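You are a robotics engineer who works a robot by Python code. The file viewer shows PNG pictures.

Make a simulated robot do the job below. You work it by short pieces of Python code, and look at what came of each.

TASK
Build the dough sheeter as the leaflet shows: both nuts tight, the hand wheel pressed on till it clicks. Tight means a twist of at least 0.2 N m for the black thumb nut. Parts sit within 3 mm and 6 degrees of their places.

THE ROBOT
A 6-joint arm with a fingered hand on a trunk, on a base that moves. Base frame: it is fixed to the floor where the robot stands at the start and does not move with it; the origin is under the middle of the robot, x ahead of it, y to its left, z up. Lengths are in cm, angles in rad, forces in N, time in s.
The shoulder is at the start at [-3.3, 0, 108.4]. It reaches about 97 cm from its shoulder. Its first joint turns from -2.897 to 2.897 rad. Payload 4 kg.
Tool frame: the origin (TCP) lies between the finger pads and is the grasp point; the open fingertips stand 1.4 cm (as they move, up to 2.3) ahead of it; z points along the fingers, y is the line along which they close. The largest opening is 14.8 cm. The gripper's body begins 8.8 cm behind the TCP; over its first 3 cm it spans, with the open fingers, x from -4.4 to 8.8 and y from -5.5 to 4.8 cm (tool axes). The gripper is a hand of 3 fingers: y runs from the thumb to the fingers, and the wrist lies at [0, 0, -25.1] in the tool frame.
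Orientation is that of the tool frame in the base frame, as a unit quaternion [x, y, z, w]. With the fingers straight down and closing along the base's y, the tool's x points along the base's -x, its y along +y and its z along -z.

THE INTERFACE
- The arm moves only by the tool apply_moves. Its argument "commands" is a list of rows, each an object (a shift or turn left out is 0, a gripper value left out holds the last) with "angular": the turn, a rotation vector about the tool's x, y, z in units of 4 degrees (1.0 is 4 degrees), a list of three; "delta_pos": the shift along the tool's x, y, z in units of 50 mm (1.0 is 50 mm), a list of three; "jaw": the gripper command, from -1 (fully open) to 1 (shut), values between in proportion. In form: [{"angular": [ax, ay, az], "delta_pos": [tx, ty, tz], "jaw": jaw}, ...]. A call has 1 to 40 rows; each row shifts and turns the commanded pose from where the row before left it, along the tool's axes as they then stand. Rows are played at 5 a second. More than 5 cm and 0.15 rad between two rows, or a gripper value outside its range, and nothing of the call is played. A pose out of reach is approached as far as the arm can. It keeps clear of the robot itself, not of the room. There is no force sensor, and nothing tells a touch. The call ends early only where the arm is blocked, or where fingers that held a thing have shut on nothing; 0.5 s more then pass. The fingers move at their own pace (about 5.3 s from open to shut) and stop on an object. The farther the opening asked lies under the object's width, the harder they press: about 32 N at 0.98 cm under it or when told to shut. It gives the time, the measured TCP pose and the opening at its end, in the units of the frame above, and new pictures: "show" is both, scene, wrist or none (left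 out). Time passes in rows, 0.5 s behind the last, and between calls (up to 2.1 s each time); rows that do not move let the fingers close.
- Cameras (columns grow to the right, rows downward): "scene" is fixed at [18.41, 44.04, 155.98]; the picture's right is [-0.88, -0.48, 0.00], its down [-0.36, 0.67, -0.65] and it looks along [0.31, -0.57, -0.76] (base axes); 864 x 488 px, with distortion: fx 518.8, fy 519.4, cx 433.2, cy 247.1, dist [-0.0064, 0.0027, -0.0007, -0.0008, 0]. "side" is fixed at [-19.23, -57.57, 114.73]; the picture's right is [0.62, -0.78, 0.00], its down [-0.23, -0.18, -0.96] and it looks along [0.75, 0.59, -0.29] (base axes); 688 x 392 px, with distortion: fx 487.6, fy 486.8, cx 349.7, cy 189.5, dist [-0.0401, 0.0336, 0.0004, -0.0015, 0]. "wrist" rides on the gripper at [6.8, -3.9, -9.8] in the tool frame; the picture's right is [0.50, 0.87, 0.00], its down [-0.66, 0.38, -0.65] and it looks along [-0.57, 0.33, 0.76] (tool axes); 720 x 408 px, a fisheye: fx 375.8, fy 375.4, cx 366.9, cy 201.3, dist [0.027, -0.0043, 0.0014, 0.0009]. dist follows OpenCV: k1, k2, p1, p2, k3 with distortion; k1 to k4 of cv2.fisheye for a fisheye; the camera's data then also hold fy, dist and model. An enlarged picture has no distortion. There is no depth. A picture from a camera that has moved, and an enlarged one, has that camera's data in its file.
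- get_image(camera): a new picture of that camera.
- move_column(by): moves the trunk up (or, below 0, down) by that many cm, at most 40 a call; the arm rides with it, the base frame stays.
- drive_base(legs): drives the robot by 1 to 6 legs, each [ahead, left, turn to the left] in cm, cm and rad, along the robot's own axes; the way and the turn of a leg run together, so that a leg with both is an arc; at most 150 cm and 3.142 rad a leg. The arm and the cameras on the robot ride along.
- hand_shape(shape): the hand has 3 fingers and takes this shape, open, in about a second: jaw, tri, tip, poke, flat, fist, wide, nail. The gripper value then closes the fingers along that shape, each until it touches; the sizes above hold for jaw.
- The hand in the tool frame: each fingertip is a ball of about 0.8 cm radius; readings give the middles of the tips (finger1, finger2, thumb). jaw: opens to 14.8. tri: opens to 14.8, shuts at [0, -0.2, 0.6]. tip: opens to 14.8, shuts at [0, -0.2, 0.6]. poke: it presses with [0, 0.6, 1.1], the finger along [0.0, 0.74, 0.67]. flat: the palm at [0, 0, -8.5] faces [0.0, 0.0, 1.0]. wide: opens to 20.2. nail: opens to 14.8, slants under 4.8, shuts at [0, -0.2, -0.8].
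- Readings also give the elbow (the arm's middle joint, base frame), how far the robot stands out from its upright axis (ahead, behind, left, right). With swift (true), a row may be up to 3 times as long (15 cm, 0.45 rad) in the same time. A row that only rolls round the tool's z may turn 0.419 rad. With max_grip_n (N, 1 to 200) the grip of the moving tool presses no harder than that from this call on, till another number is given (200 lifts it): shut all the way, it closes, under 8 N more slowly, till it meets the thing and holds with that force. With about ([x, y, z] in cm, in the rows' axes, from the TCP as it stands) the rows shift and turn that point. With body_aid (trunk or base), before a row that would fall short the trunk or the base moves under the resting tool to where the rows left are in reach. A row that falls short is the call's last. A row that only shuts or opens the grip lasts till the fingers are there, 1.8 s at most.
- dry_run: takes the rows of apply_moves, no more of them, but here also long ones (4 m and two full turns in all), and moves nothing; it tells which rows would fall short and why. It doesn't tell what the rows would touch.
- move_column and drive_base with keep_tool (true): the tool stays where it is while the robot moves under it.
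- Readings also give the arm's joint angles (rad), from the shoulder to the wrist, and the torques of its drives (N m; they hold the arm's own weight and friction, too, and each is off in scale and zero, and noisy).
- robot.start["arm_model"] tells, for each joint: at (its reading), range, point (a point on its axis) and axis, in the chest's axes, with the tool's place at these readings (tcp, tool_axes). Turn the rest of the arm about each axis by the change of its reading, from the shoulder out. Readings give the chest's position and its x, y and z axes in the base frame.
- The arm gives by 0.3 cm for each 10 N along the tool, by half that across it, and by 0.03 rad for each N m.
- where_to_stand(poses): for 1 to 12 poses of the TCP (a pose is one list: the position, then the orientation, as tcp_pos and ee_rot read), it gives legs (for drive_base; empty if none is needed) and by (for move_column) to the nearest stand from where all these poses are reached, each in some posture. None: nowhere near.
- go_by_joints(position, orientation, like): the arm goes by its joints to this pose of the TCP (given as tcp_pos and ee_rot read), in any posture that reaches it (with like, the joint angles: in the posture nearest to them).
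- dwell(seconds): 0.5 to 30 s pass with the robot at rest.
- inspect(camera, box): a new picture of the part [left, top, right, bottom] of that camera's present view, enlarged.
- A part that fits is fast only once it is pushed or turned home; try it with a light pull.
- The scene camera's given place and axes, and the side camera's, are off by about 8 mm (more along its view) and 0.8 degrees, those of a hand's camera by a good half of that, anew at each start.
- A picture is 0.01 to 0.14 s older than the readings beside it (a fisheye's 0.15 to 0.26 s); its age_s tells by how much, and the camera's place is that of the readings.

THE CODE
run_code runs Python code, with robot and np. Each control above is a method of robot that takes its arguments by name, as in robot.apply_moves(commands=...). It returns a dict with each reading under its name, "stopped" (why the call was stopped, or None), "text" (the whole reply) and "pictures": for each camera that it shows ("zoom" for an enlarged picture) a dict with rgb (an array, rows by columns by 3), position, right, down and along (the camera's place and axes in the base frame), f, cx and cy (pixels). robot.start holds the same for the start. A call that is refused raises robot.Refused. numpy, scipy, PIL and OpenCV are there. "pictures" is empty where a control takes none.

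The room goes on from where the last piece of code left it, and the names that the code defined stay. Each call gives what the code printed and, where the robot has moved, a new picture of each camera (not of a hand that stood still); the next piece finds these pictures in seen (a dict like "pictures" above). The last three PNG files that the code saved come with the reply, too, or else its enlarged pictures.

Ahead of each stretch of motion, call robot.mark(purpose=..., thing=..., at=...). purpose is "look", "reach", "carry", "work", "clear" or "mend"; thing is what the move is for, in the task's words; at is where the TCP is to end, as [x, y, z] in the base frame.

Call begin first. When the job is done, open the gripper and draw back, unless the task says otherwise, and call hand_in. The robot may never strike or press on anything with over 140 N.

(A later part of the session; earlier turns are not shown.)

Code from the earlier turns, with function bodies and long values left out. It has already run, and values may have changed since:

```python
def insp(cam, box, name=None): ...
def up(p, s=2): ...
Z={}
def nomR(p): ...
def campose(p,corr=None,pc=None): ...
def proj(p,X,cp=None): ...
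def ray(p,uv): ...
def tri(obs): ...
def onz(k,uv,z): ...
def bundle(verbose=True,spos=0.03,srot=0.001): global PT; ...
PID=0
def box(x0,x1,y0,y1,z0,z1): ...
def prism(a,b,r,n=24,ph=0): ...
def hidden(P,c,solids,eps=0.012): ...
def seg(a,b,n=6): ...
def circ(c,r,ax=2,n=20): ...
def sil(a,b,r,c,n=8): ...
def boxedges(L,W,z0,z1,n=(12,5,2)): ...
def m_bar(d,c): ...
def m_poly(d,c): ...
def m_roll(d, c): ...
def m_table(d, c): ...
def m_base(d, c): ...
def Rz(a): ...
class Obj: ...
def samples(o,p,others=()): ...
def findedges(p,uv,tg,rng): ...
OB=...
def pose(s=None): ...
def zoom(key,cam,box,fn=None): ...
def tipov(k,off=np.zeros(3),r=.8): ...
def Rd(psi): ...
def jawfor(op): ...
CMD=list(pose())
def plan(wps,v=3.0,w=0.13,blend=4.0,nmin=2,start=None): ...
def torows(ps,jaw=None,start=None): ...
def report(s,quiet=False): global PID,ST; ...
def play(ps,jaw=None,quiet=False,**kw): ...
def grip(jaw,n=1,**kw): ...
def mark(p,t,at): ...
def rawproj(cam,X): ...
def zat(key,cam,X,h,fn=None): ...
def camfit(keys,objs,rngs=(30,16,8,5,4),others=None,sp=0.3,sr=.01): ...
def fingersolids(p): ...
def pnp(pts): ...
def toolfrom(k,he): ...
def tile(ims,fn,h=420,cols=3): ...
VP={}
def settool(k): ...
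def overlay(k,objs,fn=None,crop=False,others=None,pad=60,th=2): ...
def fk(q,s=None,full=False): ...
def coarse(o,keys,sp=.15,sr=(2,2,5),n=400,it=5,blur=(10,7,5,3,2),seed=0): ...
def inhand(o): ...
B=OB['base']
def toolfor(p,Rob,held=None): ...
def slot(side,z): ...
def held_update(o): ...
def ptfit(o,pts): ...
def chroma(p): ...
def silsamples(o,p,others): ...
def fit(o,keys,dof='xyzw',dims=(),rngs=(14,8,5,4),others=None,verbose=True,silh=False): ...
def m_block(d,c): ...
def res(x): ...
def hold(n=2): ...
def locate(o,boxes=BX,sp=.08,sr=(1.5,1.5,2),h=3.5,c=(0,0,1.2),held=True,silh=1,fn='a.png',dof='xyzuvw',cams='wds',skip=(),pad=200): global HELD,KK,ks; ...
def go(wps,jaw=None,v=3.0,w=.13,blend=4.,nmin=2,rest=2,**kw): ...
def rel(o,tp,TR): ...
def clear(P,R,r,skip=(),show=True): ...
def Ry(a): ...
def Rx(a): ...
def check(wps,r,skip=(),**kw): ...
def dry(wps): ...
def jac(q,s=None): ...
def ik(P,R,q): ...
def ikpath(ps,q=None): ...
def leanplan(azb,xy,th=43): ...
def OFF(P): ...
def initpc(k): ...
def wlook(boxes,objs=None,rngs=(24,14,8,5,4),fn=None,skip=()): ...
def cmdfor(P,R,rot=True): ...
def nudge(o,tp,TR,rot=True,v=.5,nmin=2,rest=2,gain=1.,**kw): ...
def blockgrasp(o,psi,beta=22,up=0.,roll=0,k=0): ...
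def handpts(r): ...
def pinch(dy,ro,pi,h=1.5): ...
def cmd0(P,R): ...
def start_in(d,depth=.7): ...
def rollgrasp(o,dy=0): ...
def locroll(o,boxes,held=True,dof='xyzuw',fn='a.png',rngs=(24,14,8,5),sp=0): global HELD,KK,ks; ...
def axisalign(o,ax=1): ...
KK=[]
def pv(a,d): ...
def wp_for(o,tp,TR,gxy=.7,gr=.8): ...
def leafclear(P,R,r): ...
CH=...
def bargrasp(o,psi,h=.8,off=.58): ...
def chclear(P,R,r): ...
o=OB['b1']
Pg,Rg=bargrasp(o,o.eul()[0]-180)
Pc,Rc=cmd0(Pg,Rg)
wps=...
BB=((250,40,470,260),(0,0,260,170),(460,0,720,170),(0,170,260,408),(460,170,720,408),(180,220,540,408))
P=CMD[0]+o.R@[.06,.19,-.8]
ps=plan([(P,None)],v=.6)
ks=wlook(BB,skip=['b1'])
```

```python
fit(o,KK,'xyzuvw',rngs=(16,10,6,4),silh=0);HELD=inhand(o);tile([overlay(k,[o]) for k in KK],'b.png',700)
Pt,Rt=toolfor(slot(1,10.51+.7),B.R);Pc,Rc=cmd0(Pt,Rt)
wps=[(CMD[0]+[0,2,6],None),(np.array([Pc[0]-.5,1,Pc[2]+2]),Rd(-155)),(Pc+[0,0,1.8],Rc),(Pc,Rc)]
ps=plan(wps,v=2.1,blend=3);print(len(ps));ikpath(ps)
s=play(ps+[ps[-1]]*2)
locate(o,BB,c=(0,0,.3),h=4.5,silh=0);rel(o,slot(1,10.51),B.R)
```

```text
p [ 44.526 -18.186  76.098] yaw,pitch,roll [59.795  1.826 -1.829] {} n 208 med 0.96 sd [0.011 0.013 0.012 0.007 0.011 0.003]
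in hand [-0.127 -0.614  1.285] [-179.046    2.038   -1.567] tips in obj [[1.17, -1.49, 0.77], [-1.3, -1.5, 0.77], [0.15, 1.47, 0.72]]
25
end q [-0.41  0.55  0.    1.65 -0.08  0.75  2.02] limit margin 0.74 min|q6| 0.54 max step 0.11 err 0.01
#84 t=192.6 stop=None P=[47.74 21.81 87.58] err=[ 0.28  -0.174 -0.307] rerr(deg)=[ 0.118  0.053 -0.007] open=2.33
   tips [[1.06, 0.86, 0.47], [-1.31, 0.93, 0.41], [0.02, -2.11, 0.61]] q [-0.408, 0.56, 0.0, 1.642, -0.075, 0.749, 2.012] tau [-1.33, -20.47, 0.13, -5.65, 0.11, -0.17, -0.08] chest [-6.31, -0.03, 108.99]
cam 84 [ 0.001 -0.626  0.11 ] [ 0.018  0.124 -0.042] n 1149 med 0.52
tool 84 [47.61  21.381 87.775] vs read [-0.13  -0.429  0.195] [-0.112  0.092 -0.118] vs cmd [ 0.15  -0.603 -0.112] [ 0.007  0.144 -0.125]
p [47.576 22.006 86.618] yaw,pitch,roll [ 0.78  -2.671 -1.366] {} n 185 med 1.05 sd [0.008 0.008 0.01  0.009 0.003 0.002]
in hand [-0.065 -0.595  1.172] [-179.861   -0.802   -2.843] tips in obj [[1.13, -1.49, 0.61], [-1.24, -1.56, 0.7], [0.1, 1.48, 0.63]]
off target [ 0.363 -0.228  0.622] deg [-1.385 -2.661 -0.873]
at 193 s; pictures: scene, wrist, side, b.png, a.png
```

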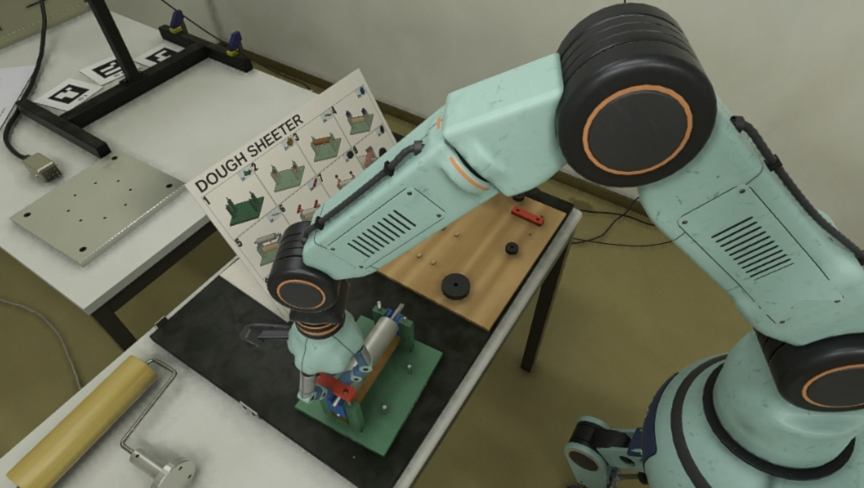

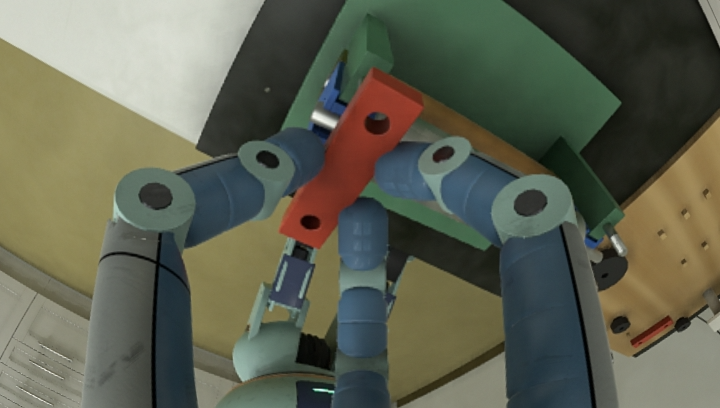

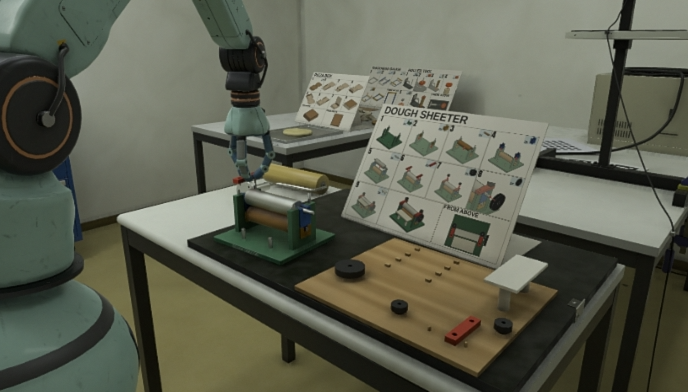

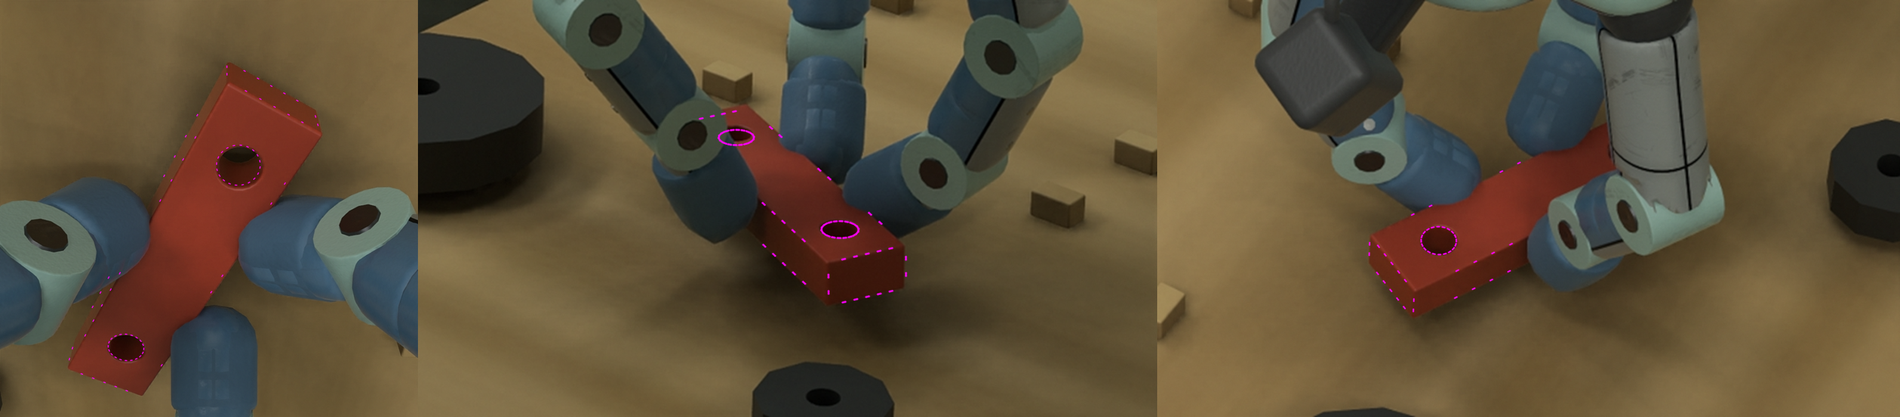

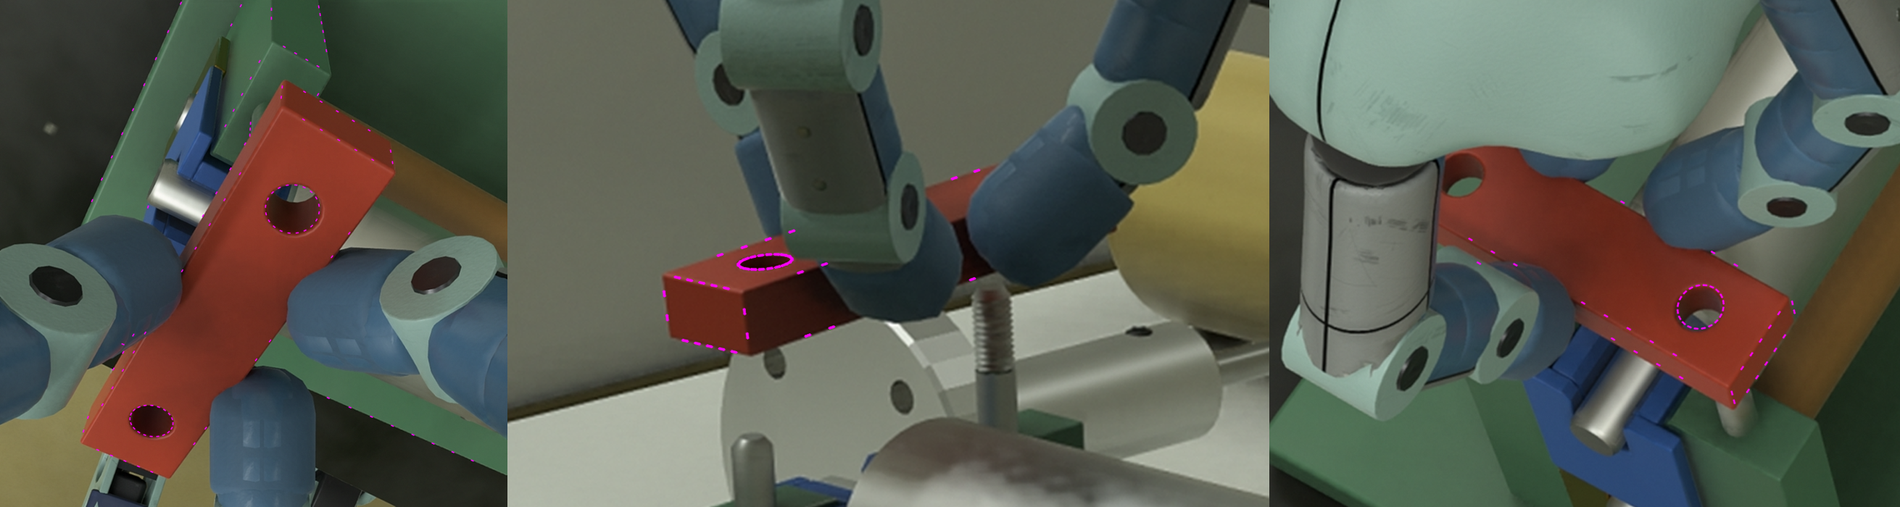

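```python
def locbar(o,side,z,boxes=BB,sp=.08,cams='wds'):
    global HELD,KK,ks
    ks=wlook(boxes=boxes,skip=[n for n in OB if OB[n] is o]);held_update(o);KK=[ks[0]] if 'w' in cams else []
    for cam in('side','scene'):
        k=zat('q'+cam,cam,o.w([0,0,0.1]),3.3 if cam=='side' else 3.0);Z[k]['tool']=VP[PID];KK.append(k)
    if sp: coarse(o,KK,sp=sp,sr=(2,1.5,1.5))
    fit(o,KK,'xyzuvw',rngs=(14,8,5,4));HELD=inhand(o);rel(o,slot(side,z),B.R if o.R[0,0]>0 else B.R@Rz(180))
    for g in(1,-1):
        h=(o.w([g*o.d['s']/2,0,0])-B.p)@B.R;print('hole',(h-[np.sign(h[0])*B.d['s']/2,side*B.d['D']/2,8.259+(2.25 if h[0]>0 else 1.05)]).round(3),'stud' if h[0]>0 else 'pin')
    tile([overlay(k,[o,B]) for k in('qside','qscene',ks[0])],'a.png',540,2)
s=go([wp_for(o,slot(1,10.51+.22),B.R,gxy=.75,gr=.85)],v=.4)
locbar(o,1,10.51)
```

```text
#85 t=193.7 stop=None P=[47.26 22.17 87.15] err=[ 0.022  0.045 -0.321] rerr(deg)=[ 0.011 -0.293 -0.136] open=2.33
   tips [[1.06, 0.86, 0.47], [-1.31, 0.93, 0.41], [0.02, -2.11, 0.61]] q [-0.401, 0.574, 0.0, 1.63, -0.031, 0.771, 1.963] tau [-1.48, -19.83, 0.07, -6.24, 0.17, -0.05, 0.0] chest [-6.31, -0.03, 108.99]
cam 85 [ 0.08  -0.684  0.027] [0.03  0.099 0.045] n 1044 med 0.52
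tool 85 [47.247 21.56  87.26 ] vs read [-0.013 -0.61   0.11 ] [-0.223  0.09  -0.116] vs cmd [ 0.009 -0.566 -0.21 ] [-0.212 -0.204 -0.251]
p [47.189 22.209 86.159] yaw,pitch,roll [ 1.334 -1.006 -0.706] {} n 191 med 0.9 sd [0.007 0.006 0.009 0.007 0.003 0.001]
in hand [-0.042 -0.604  1.128] [-179.88    -1.065   -3.121] tips in obj [[1.11, -1.5, 0.56], [-1.26, -1.57, 0.66], [0.08, 1.48, 0.6]]
off target [-0.018 -0.013  0.163] deg [-0.709 -1.005 -0.294]
hole [-0.02  -0.025  0.206] stud
hole [-0.016 -0.001  1.322] pin
at 194 s; pictures: scene, wrist, side, a.png
```

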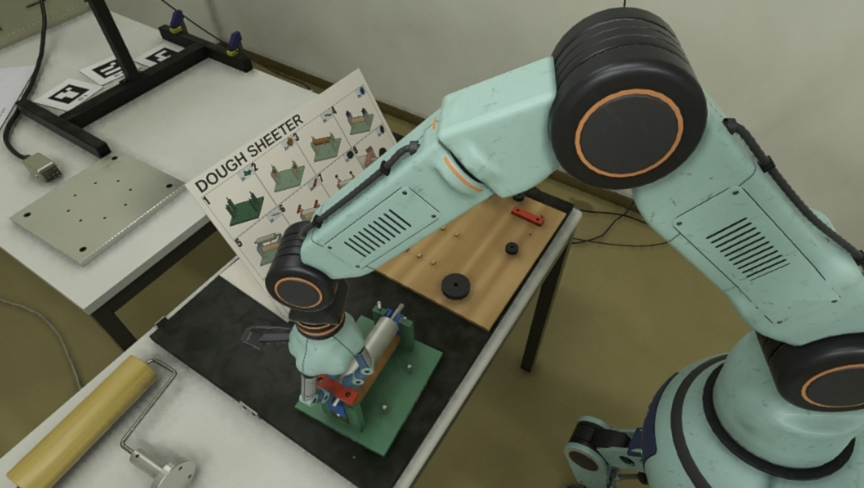

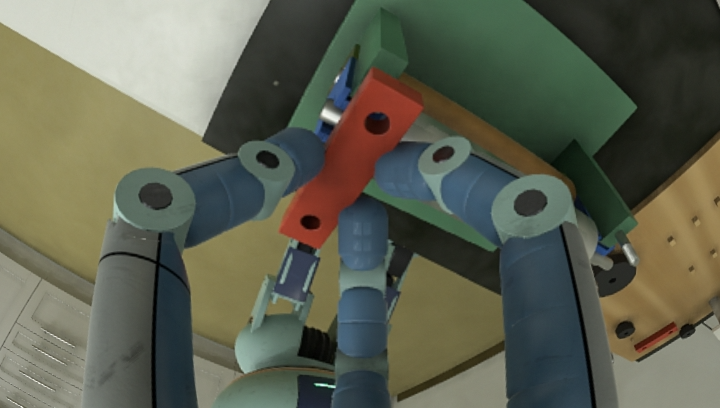

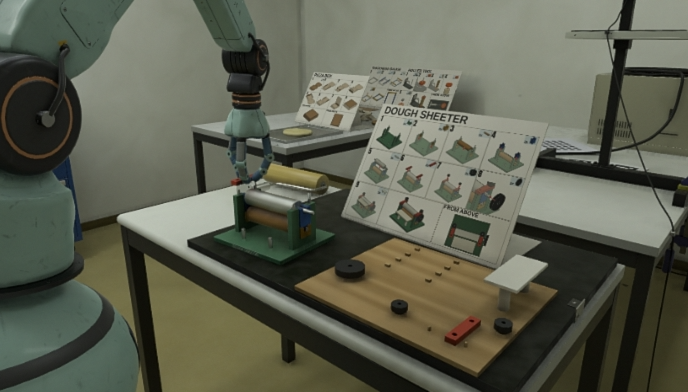

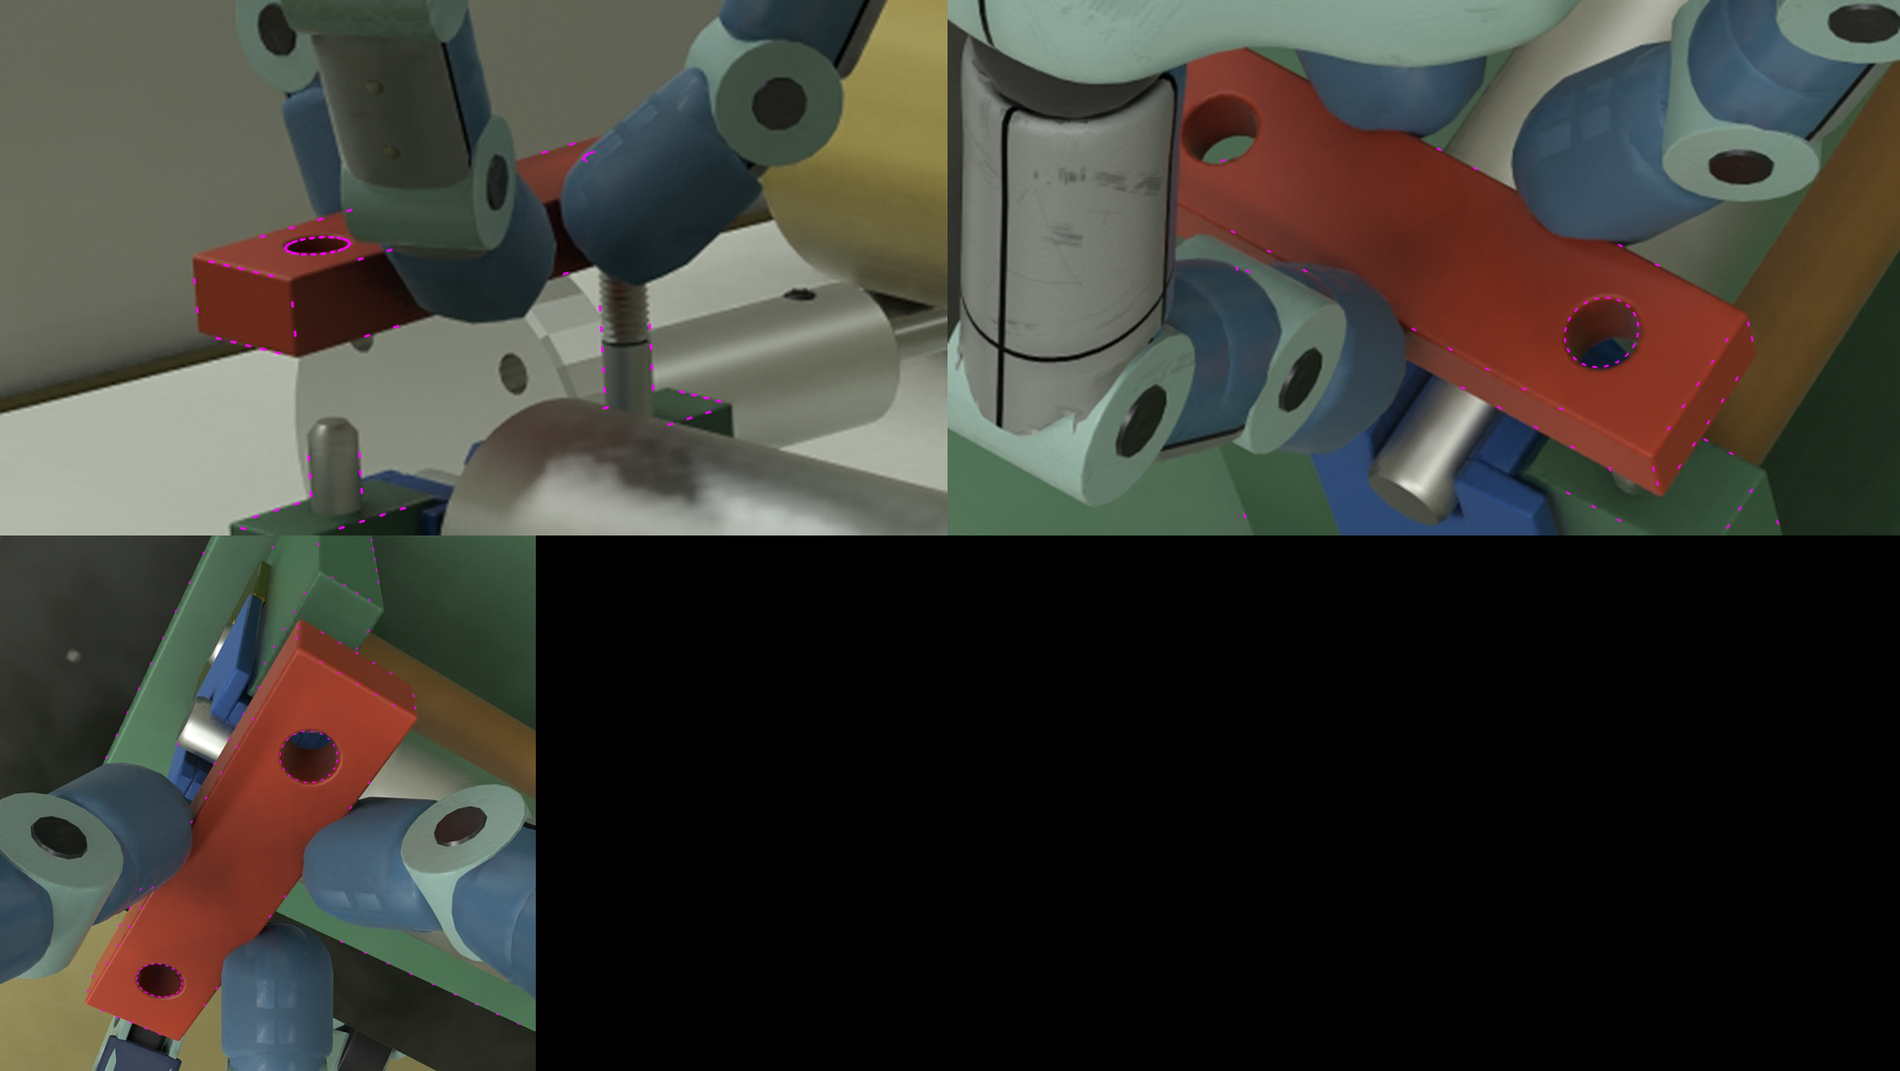

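```python
s=go([wp_for(o,slot(1,9.7),B.R,gxy=.5,gr=.7)],v=.35)
locbar(o,1,8.26)
```

```text
#86 t=195.2 stop=None P=[47.45 22.05 86.22] err=[ 0.187 -0.073 -0.271] rerr(deg)=[-0.016  0.128  0.258] open=2.32
   tips [[1.06, 0.86, 0.47], [-1.31, 0.93, 0.41], [0.02, -2.11, 0.61]] q [-0.391, 0.599, 0.0, 1.614, -0.005, 0.773, 1.929] tau [-1.33, -20.37, 0.17, -5.89, 0.1, 0.02, -0.03] chest [-6.31, -0.03, 108.99]
cam 86 [ 0.004 -0.627  0.081] [ 0.058  0.109 -0.066] n 963 med 0.51
tool 86 [47.367 21.568 86.359] vs read [-0.083 -0.482  0.139] [-0.035 -0.102 -0.22 ] vs cmd [ 0.105 -0.555 -0.132] [-0.051  0.026  0.038]
p [47.26  22.231 85.255] yaw,pitch,roll [ 1.297  0.091 -0.049] {} n 192 med 0.91 sd [0.007 0.007 0.007 0.008 0.003 0.002]
in hand [-0.068 -0.605  1.139] [179.587  -0.925  -3.118] tips in obj [[1.15, -1.49, 0.57], [-1.22, -1.58, 0.66], [0.09, 1.47, 0.61]]
off target [0.054 0.006 1.509] deg [-0.049  0.091 -0.324]
hole [ 0.052 -0.007 -0.744] stud
hole [0.055 0.02  0.464] pin
at 195 s; pictures: scene, wrist, side, a.png
```

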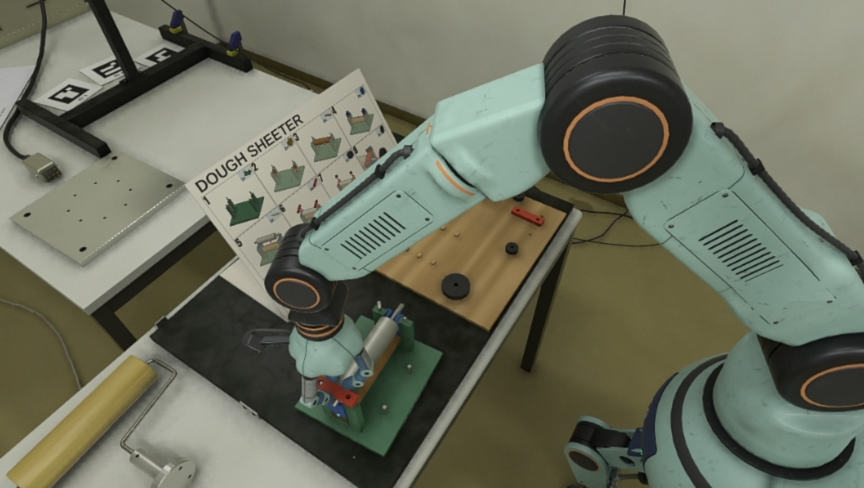

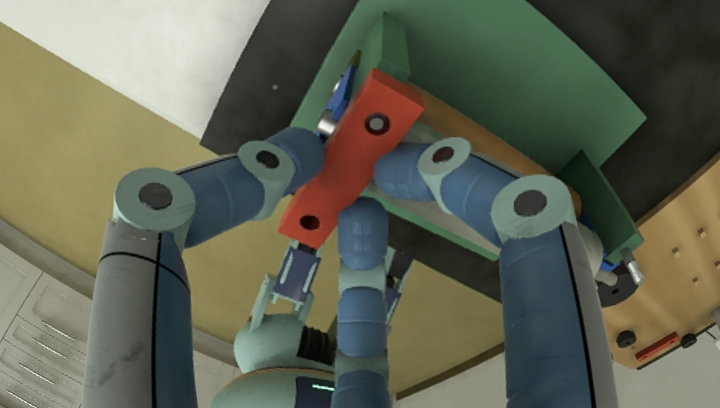

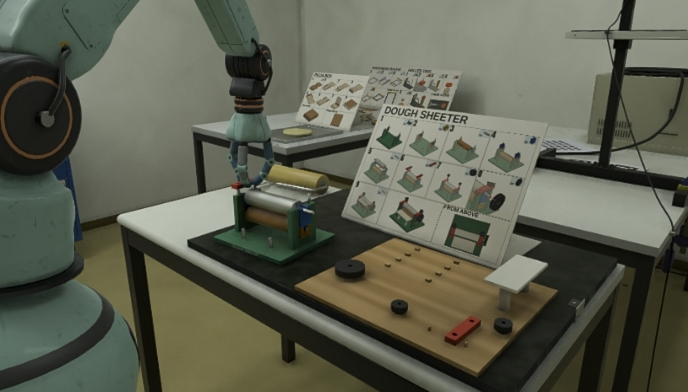

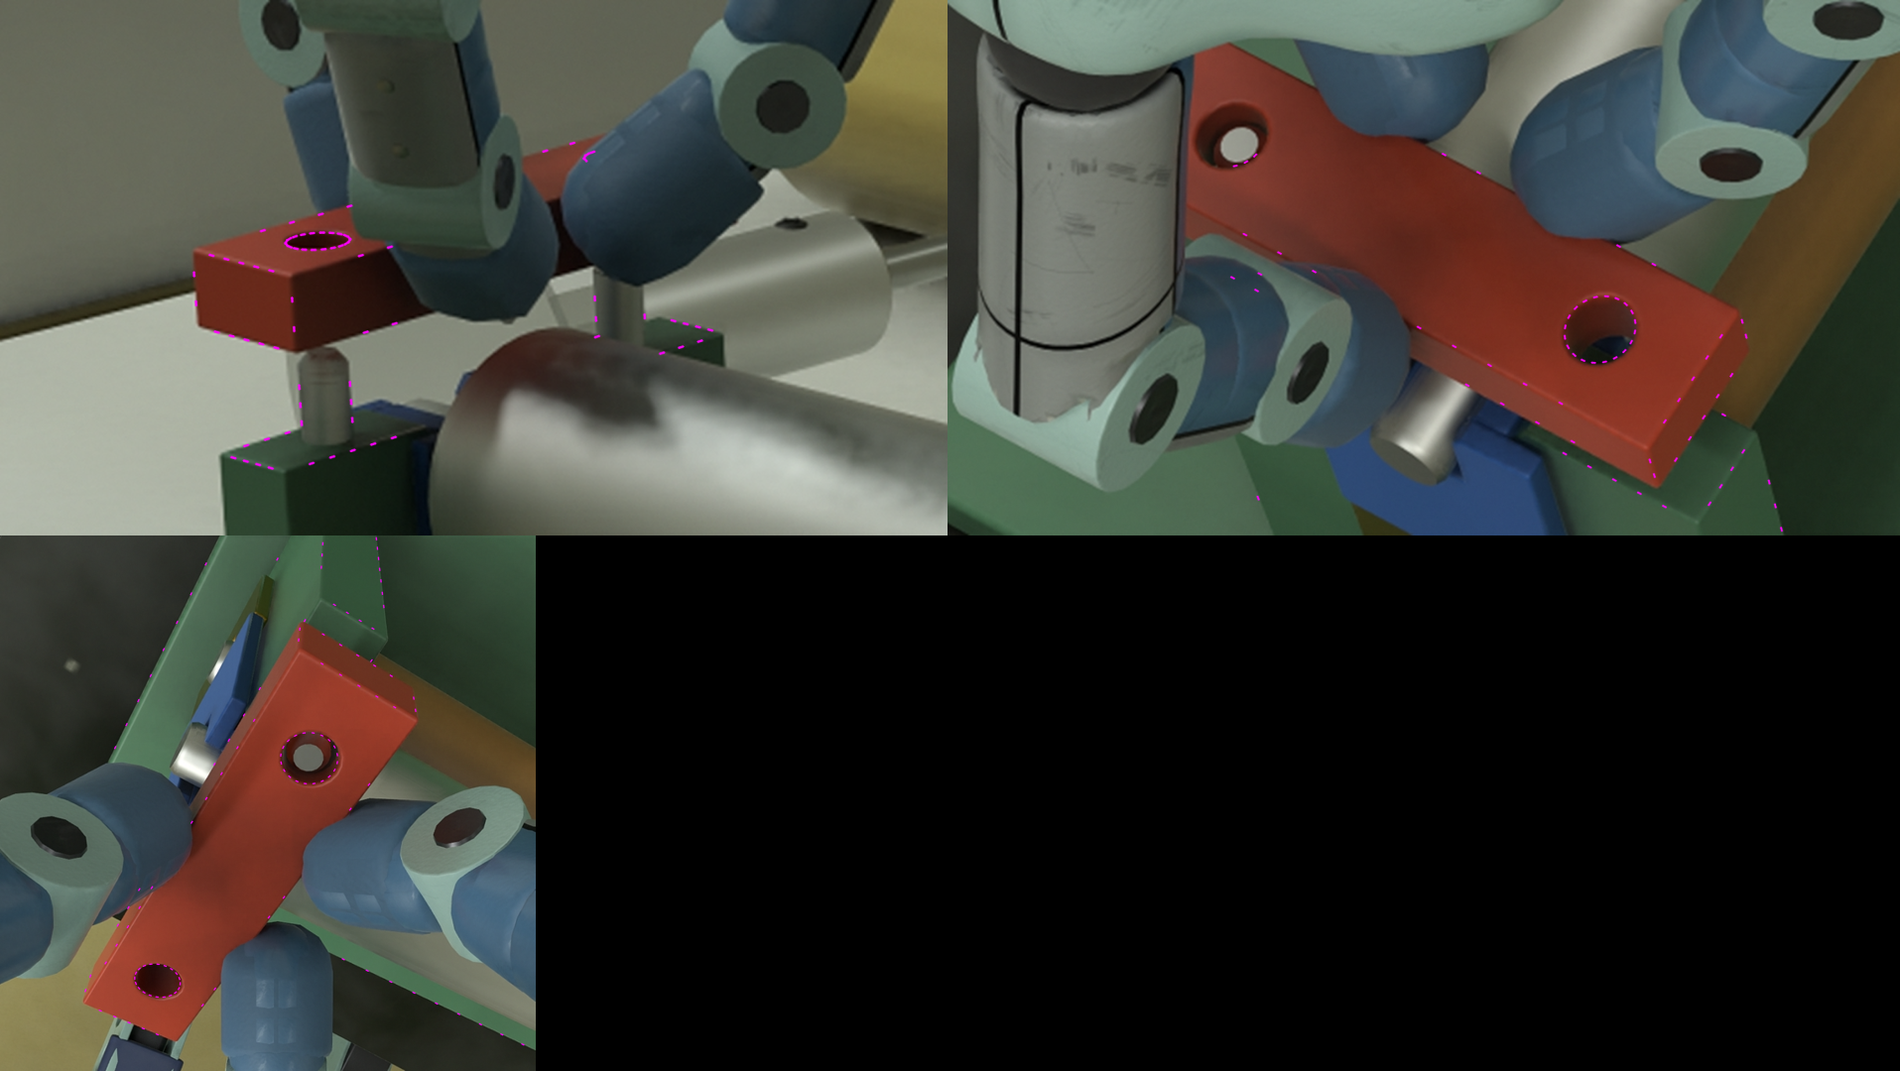

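```python
s=go([wp_for(o,slot(1,9.0),B.R,gxy=.6,gr=.5)],v=.35)
locbar(o,1,8.26)
```

```text
#87 t=196.7 stop=None P=[47.38 22.13 85.65] err=[ 0.148  0.011 -0.072] rerr(deg)=[-0.04   0.058  0.093] open=2.33
   tips [[1.06, 0.86, 0.47], [-1.31, 0.93, 0.41], [0.02, -2.11, 0.61]] q [-0.393, 0.607, 0.0, 1.621, -0.005, 0.757, 1.93] tau [-1.6, -19.27, 0.03, -5.0, 0.1, 0.16, 0.01] chest [-6.32, -0.03, 108.99]
cam 87 [ 0.045 -0.701  0.155] [0.078 0.056 0.037] n 939 med 0.51
tool 87 [47.246 21.598 85.696] vs read [-0.134 -0.532  0.046] [-0.01  -0.033 -0.214] vs cmd [ 0.014 -0.521 -0.026] [-0.05   0.025 -0.121]
p [47.146 22.262 84.602] yaw,pitch,roll [ 1.395 -0.32  -0.315] {} n 186 med 0.74 sd [0.007 0.007 0.007 0.007 0.003 0.002]
in hand [-0.061 -0.606  1.13 ] [179.702  -1.284  -3.412] tips in obj [[1.14, -1.5, 0.55], [-1.22, -1.58, 0.65], [0.08, 1.47, 0.61]]
off target [-0.059  0.041  0.855] deg [-0.315 -0.319 -0.227]
hole [-0.061  0.031 -1.38 ] stud
hole [-0.058  0.05  -0.207] pin
at 197 s; pictures: scene, wrist, side, a.png
```

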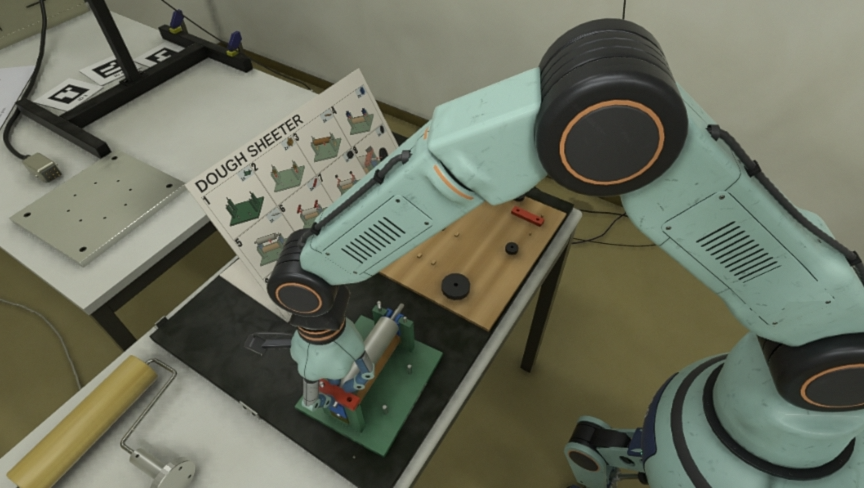

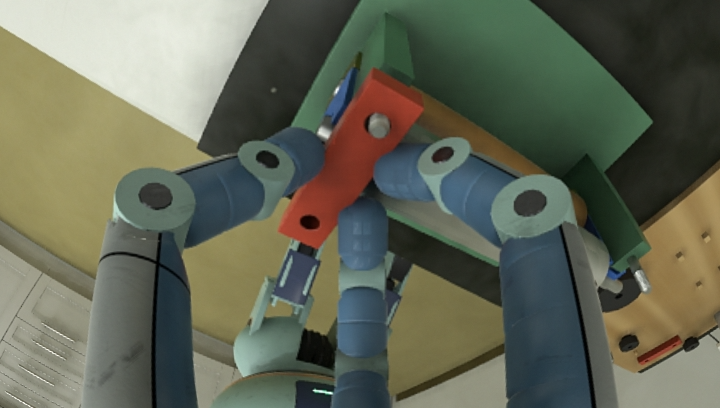

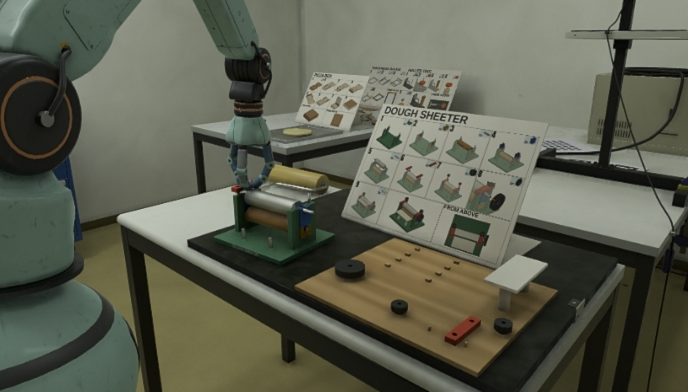

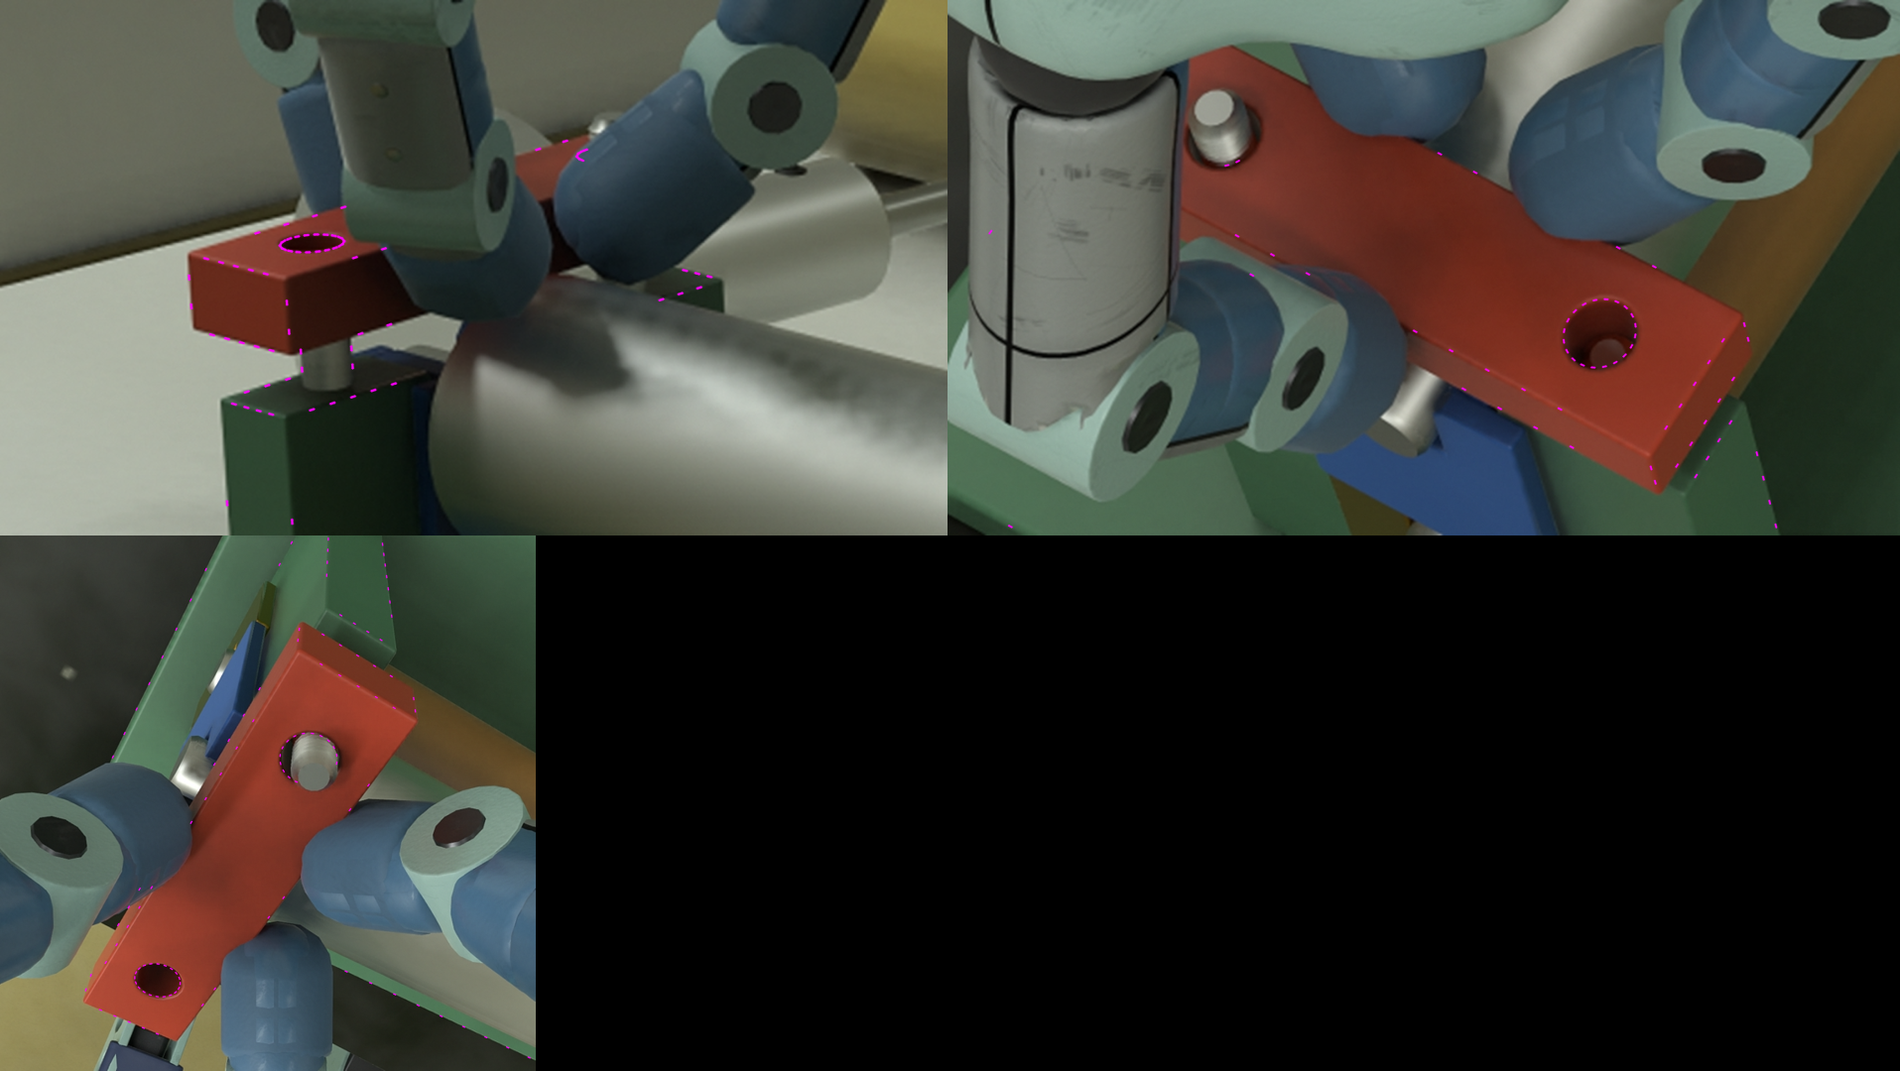

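```python
s=play([(CMD[0]+[.02,-.01,-.12],CMD[1])])
mark('clear','red bar',CMD[0]+[0,0,4])
s=play(hold(2),jaw=jawfor(3.9))
o.p=slot(1,8.27);o.R=B.R.copy()
locate(o,BB,c=(0,0,.3),h=3.5,silh=0,held=False);rel(o,slot(1,8.26),B.R)
```

```text
#88 t=197.2 stop=None P=[47.42 22.13 85.61] err=[0.168 0.021 0.008] rerr(deg)=[-0.04   0.058  0.093] open=2.35
   tips [[1.06, 0.86, 0.47], [-1.31, 0.93, 0.41], [0.02, -2.11, 0.61]] q [-0.393, 0.609, 0.0, 1.62, -0.007, 0.757, 1.93] tau [-1.29, -16.99, 0.4, -4.53, 0.05, 0.12, 0.02] chest [-6.34, -0.04, 109.0]
#89 t=198.5 stop=None P=[47.31 22.12 85.17] err=[ 0.058  0.011 -0.432] rerr(deg)=[-0.042  0.172  0.096] open=4.03
   tips [[2.41, 1.4, 0.6], [-2.34, 1.45, 0.72], [-0.06, -2.78, 0.6]] q [-0.391, 0.613, 0.0, 1.62, -0.005, 0.754, 1.929] tau [-1.42, -20.46, 0.13, -6.0, 0.19, 0.0, -0.04] chest [-6.31, -0.03, 108.99]
cam 89 [ 0.124 -0.61   0.082] [0.096 0.044 0.005] n 819 med 0.5
tool 89 [47.254 21.59  85.45 ] vs read [-0.056 -0.53   0.28 ] [-0.012 -0.087 -0.226] vs cmd [ 0.002 -0.519 -0.152] [-0.054  0.086 -0.13 ]
p [47.265 22.191 83.791] yaw,pitch,roll [ 1.861 -0.338  0.835] {} n 219 med 1.75 sd [0.008 0.007 0.008 0.009 0.003 0.002]
in hand [ 0.059 -0.51   1.688] [-179.82    -1.338   -2.268] tips in obj [[2.37, -1.96, 0.96], [-2.38, -1.99, 0.95], [-0.09, 2.23, 1.18]]
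off target [ 0.058 -0.034  0.045] deg [ 0.836 -0.337  0.242]
at 198 s; pictures: scene, wrist, side, a.png
```

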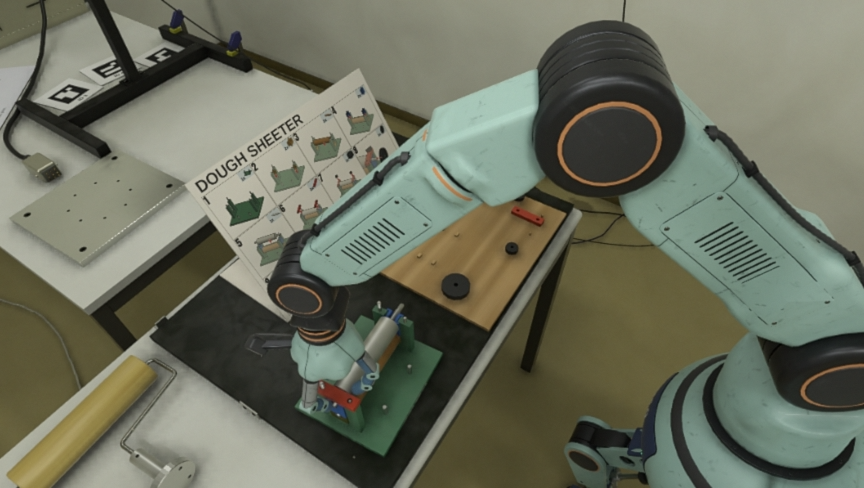

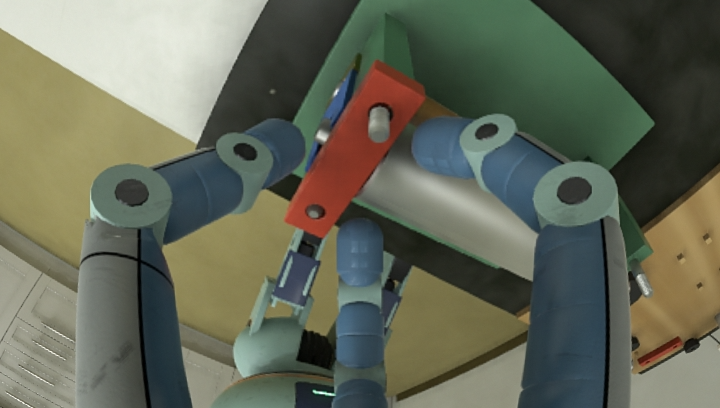

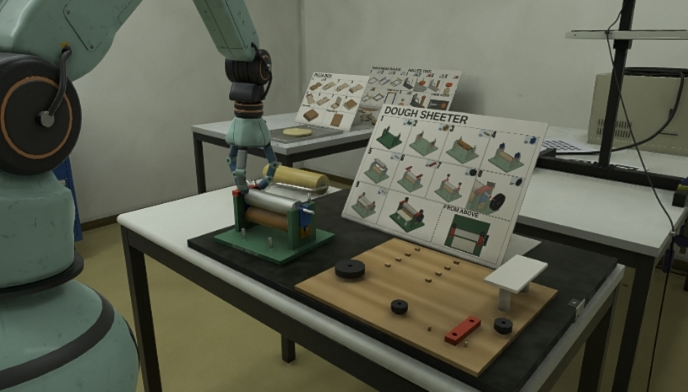

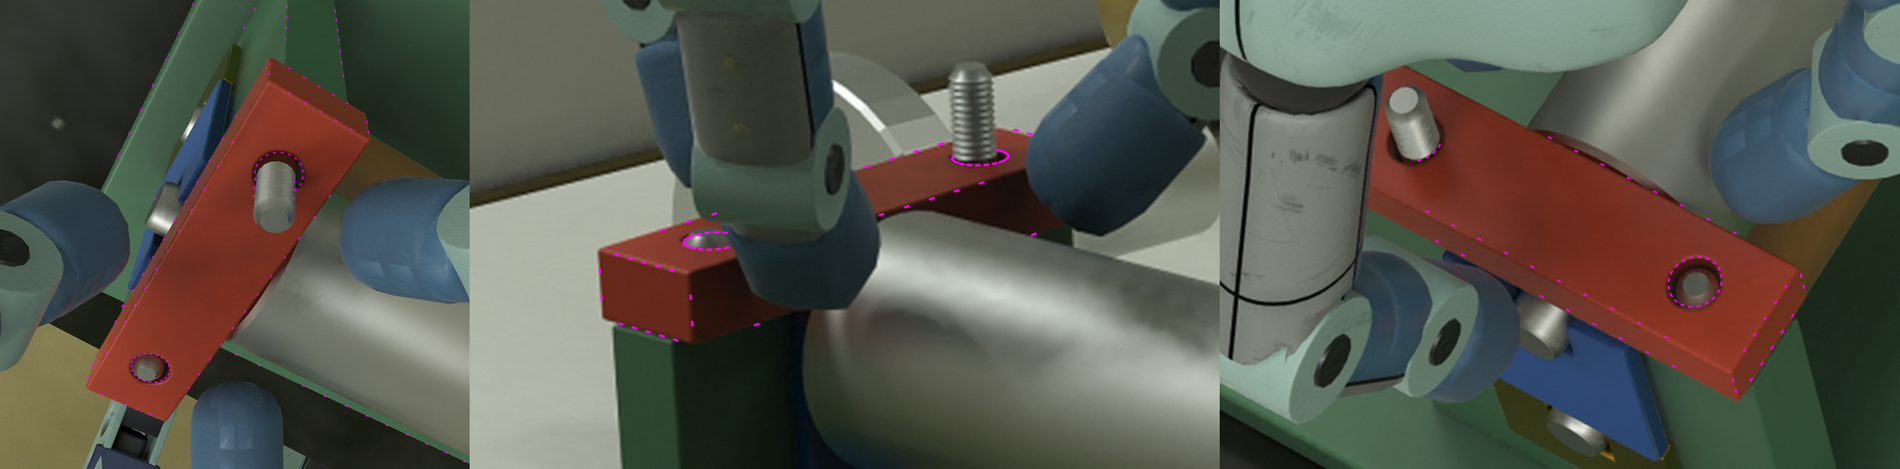

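```python
o.p=slot(1,8.28)+[.04,-.02,0];o.R=B.R.copy()
o=OB['b2'];Pg,Rg=bargrasp(o,o.eul()[0]);Pc,Rc=cmd0(Pg,Rg)
wps=[(CMD[0]+[0,0,4.3],None),(np.array([44.5,-6,89.5]),Rd(-90)),(Pc+[0,0,6],Rc),(Pc+[0,0,.7],Rc)]
check(wps,2.75,blend=3)
ps=plan(wps,v=2.8,w=.145,blend=3);print(len(ps));ikpath(ps)
mark('reach','second red bar',Pc)
s=play(ps+[ps[-1]]*2)
locate(o,BB,sp=0,held=False,c=(0,0,.5),h=4.5,dof='xyw',silh=0);print(VP[PID][0]-Pg)
```

```text
clearance {'u2': 1.02, 'b1': 0.26, 'steel': 0.53, 'base': 0.82, 'zmin': 75.57, 'b2': -0.14}
27
end q [ 0.65  0.76  0.    1.67  0.18  0.59 -2.27] limit margin 0.68 min|q6| 0.59 max step 0.21 err 0.01
#90 t=204.5 stop=None P=[ 39.61 -32.77  76.72] err=[ 0.337  0.024 -0.433] rerr(deg)=[ 0.12  -0.229  0.15 ] open=4.01
   tips [[2.41, 1.4, 0.6], [-2.34, 1.45, 0.72], [-0.06, -2.78, 0.6]] q [0.648, 0.771, 0.0, 1.656, 0.18, 0.586, -2.274] tau [1.99, -21.38, 0.16, -4.94, -0.02, 0.11, 0.0] chest [-6.31, -0.03, 109.0]
cam 90 [-0.109  0.117  0.154] [-0.098 -0.024  0.059] n 682 med 0.53
tool 90 [ 39.438 -32.894  77.006] vs read [-0.172 -0.124  0.286] [ 0.068  0.034 -0.202] vs cmd [ 0.165 -0.1   -0.147] [ 0.188 -0.195 -0.052]
p [ 39.1   -33.423  75.133] yaw,pitch,roll [-5.165  0.     0.   ] {} n 238 med 0.98 sd [0.005 0.004 0.002]
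in hand [ 0.296 -0.56   1.871] [-0.034  0.189 -0.075] tips in obj [[-2.12, 1.96, 1.27], [2.63, 2.01, 1.16], [0.35, -2.22, 1.27]]
[ 0.278 -0.043  0.473]
at 205 s; pictures: scene, wrist, side, a.png
```

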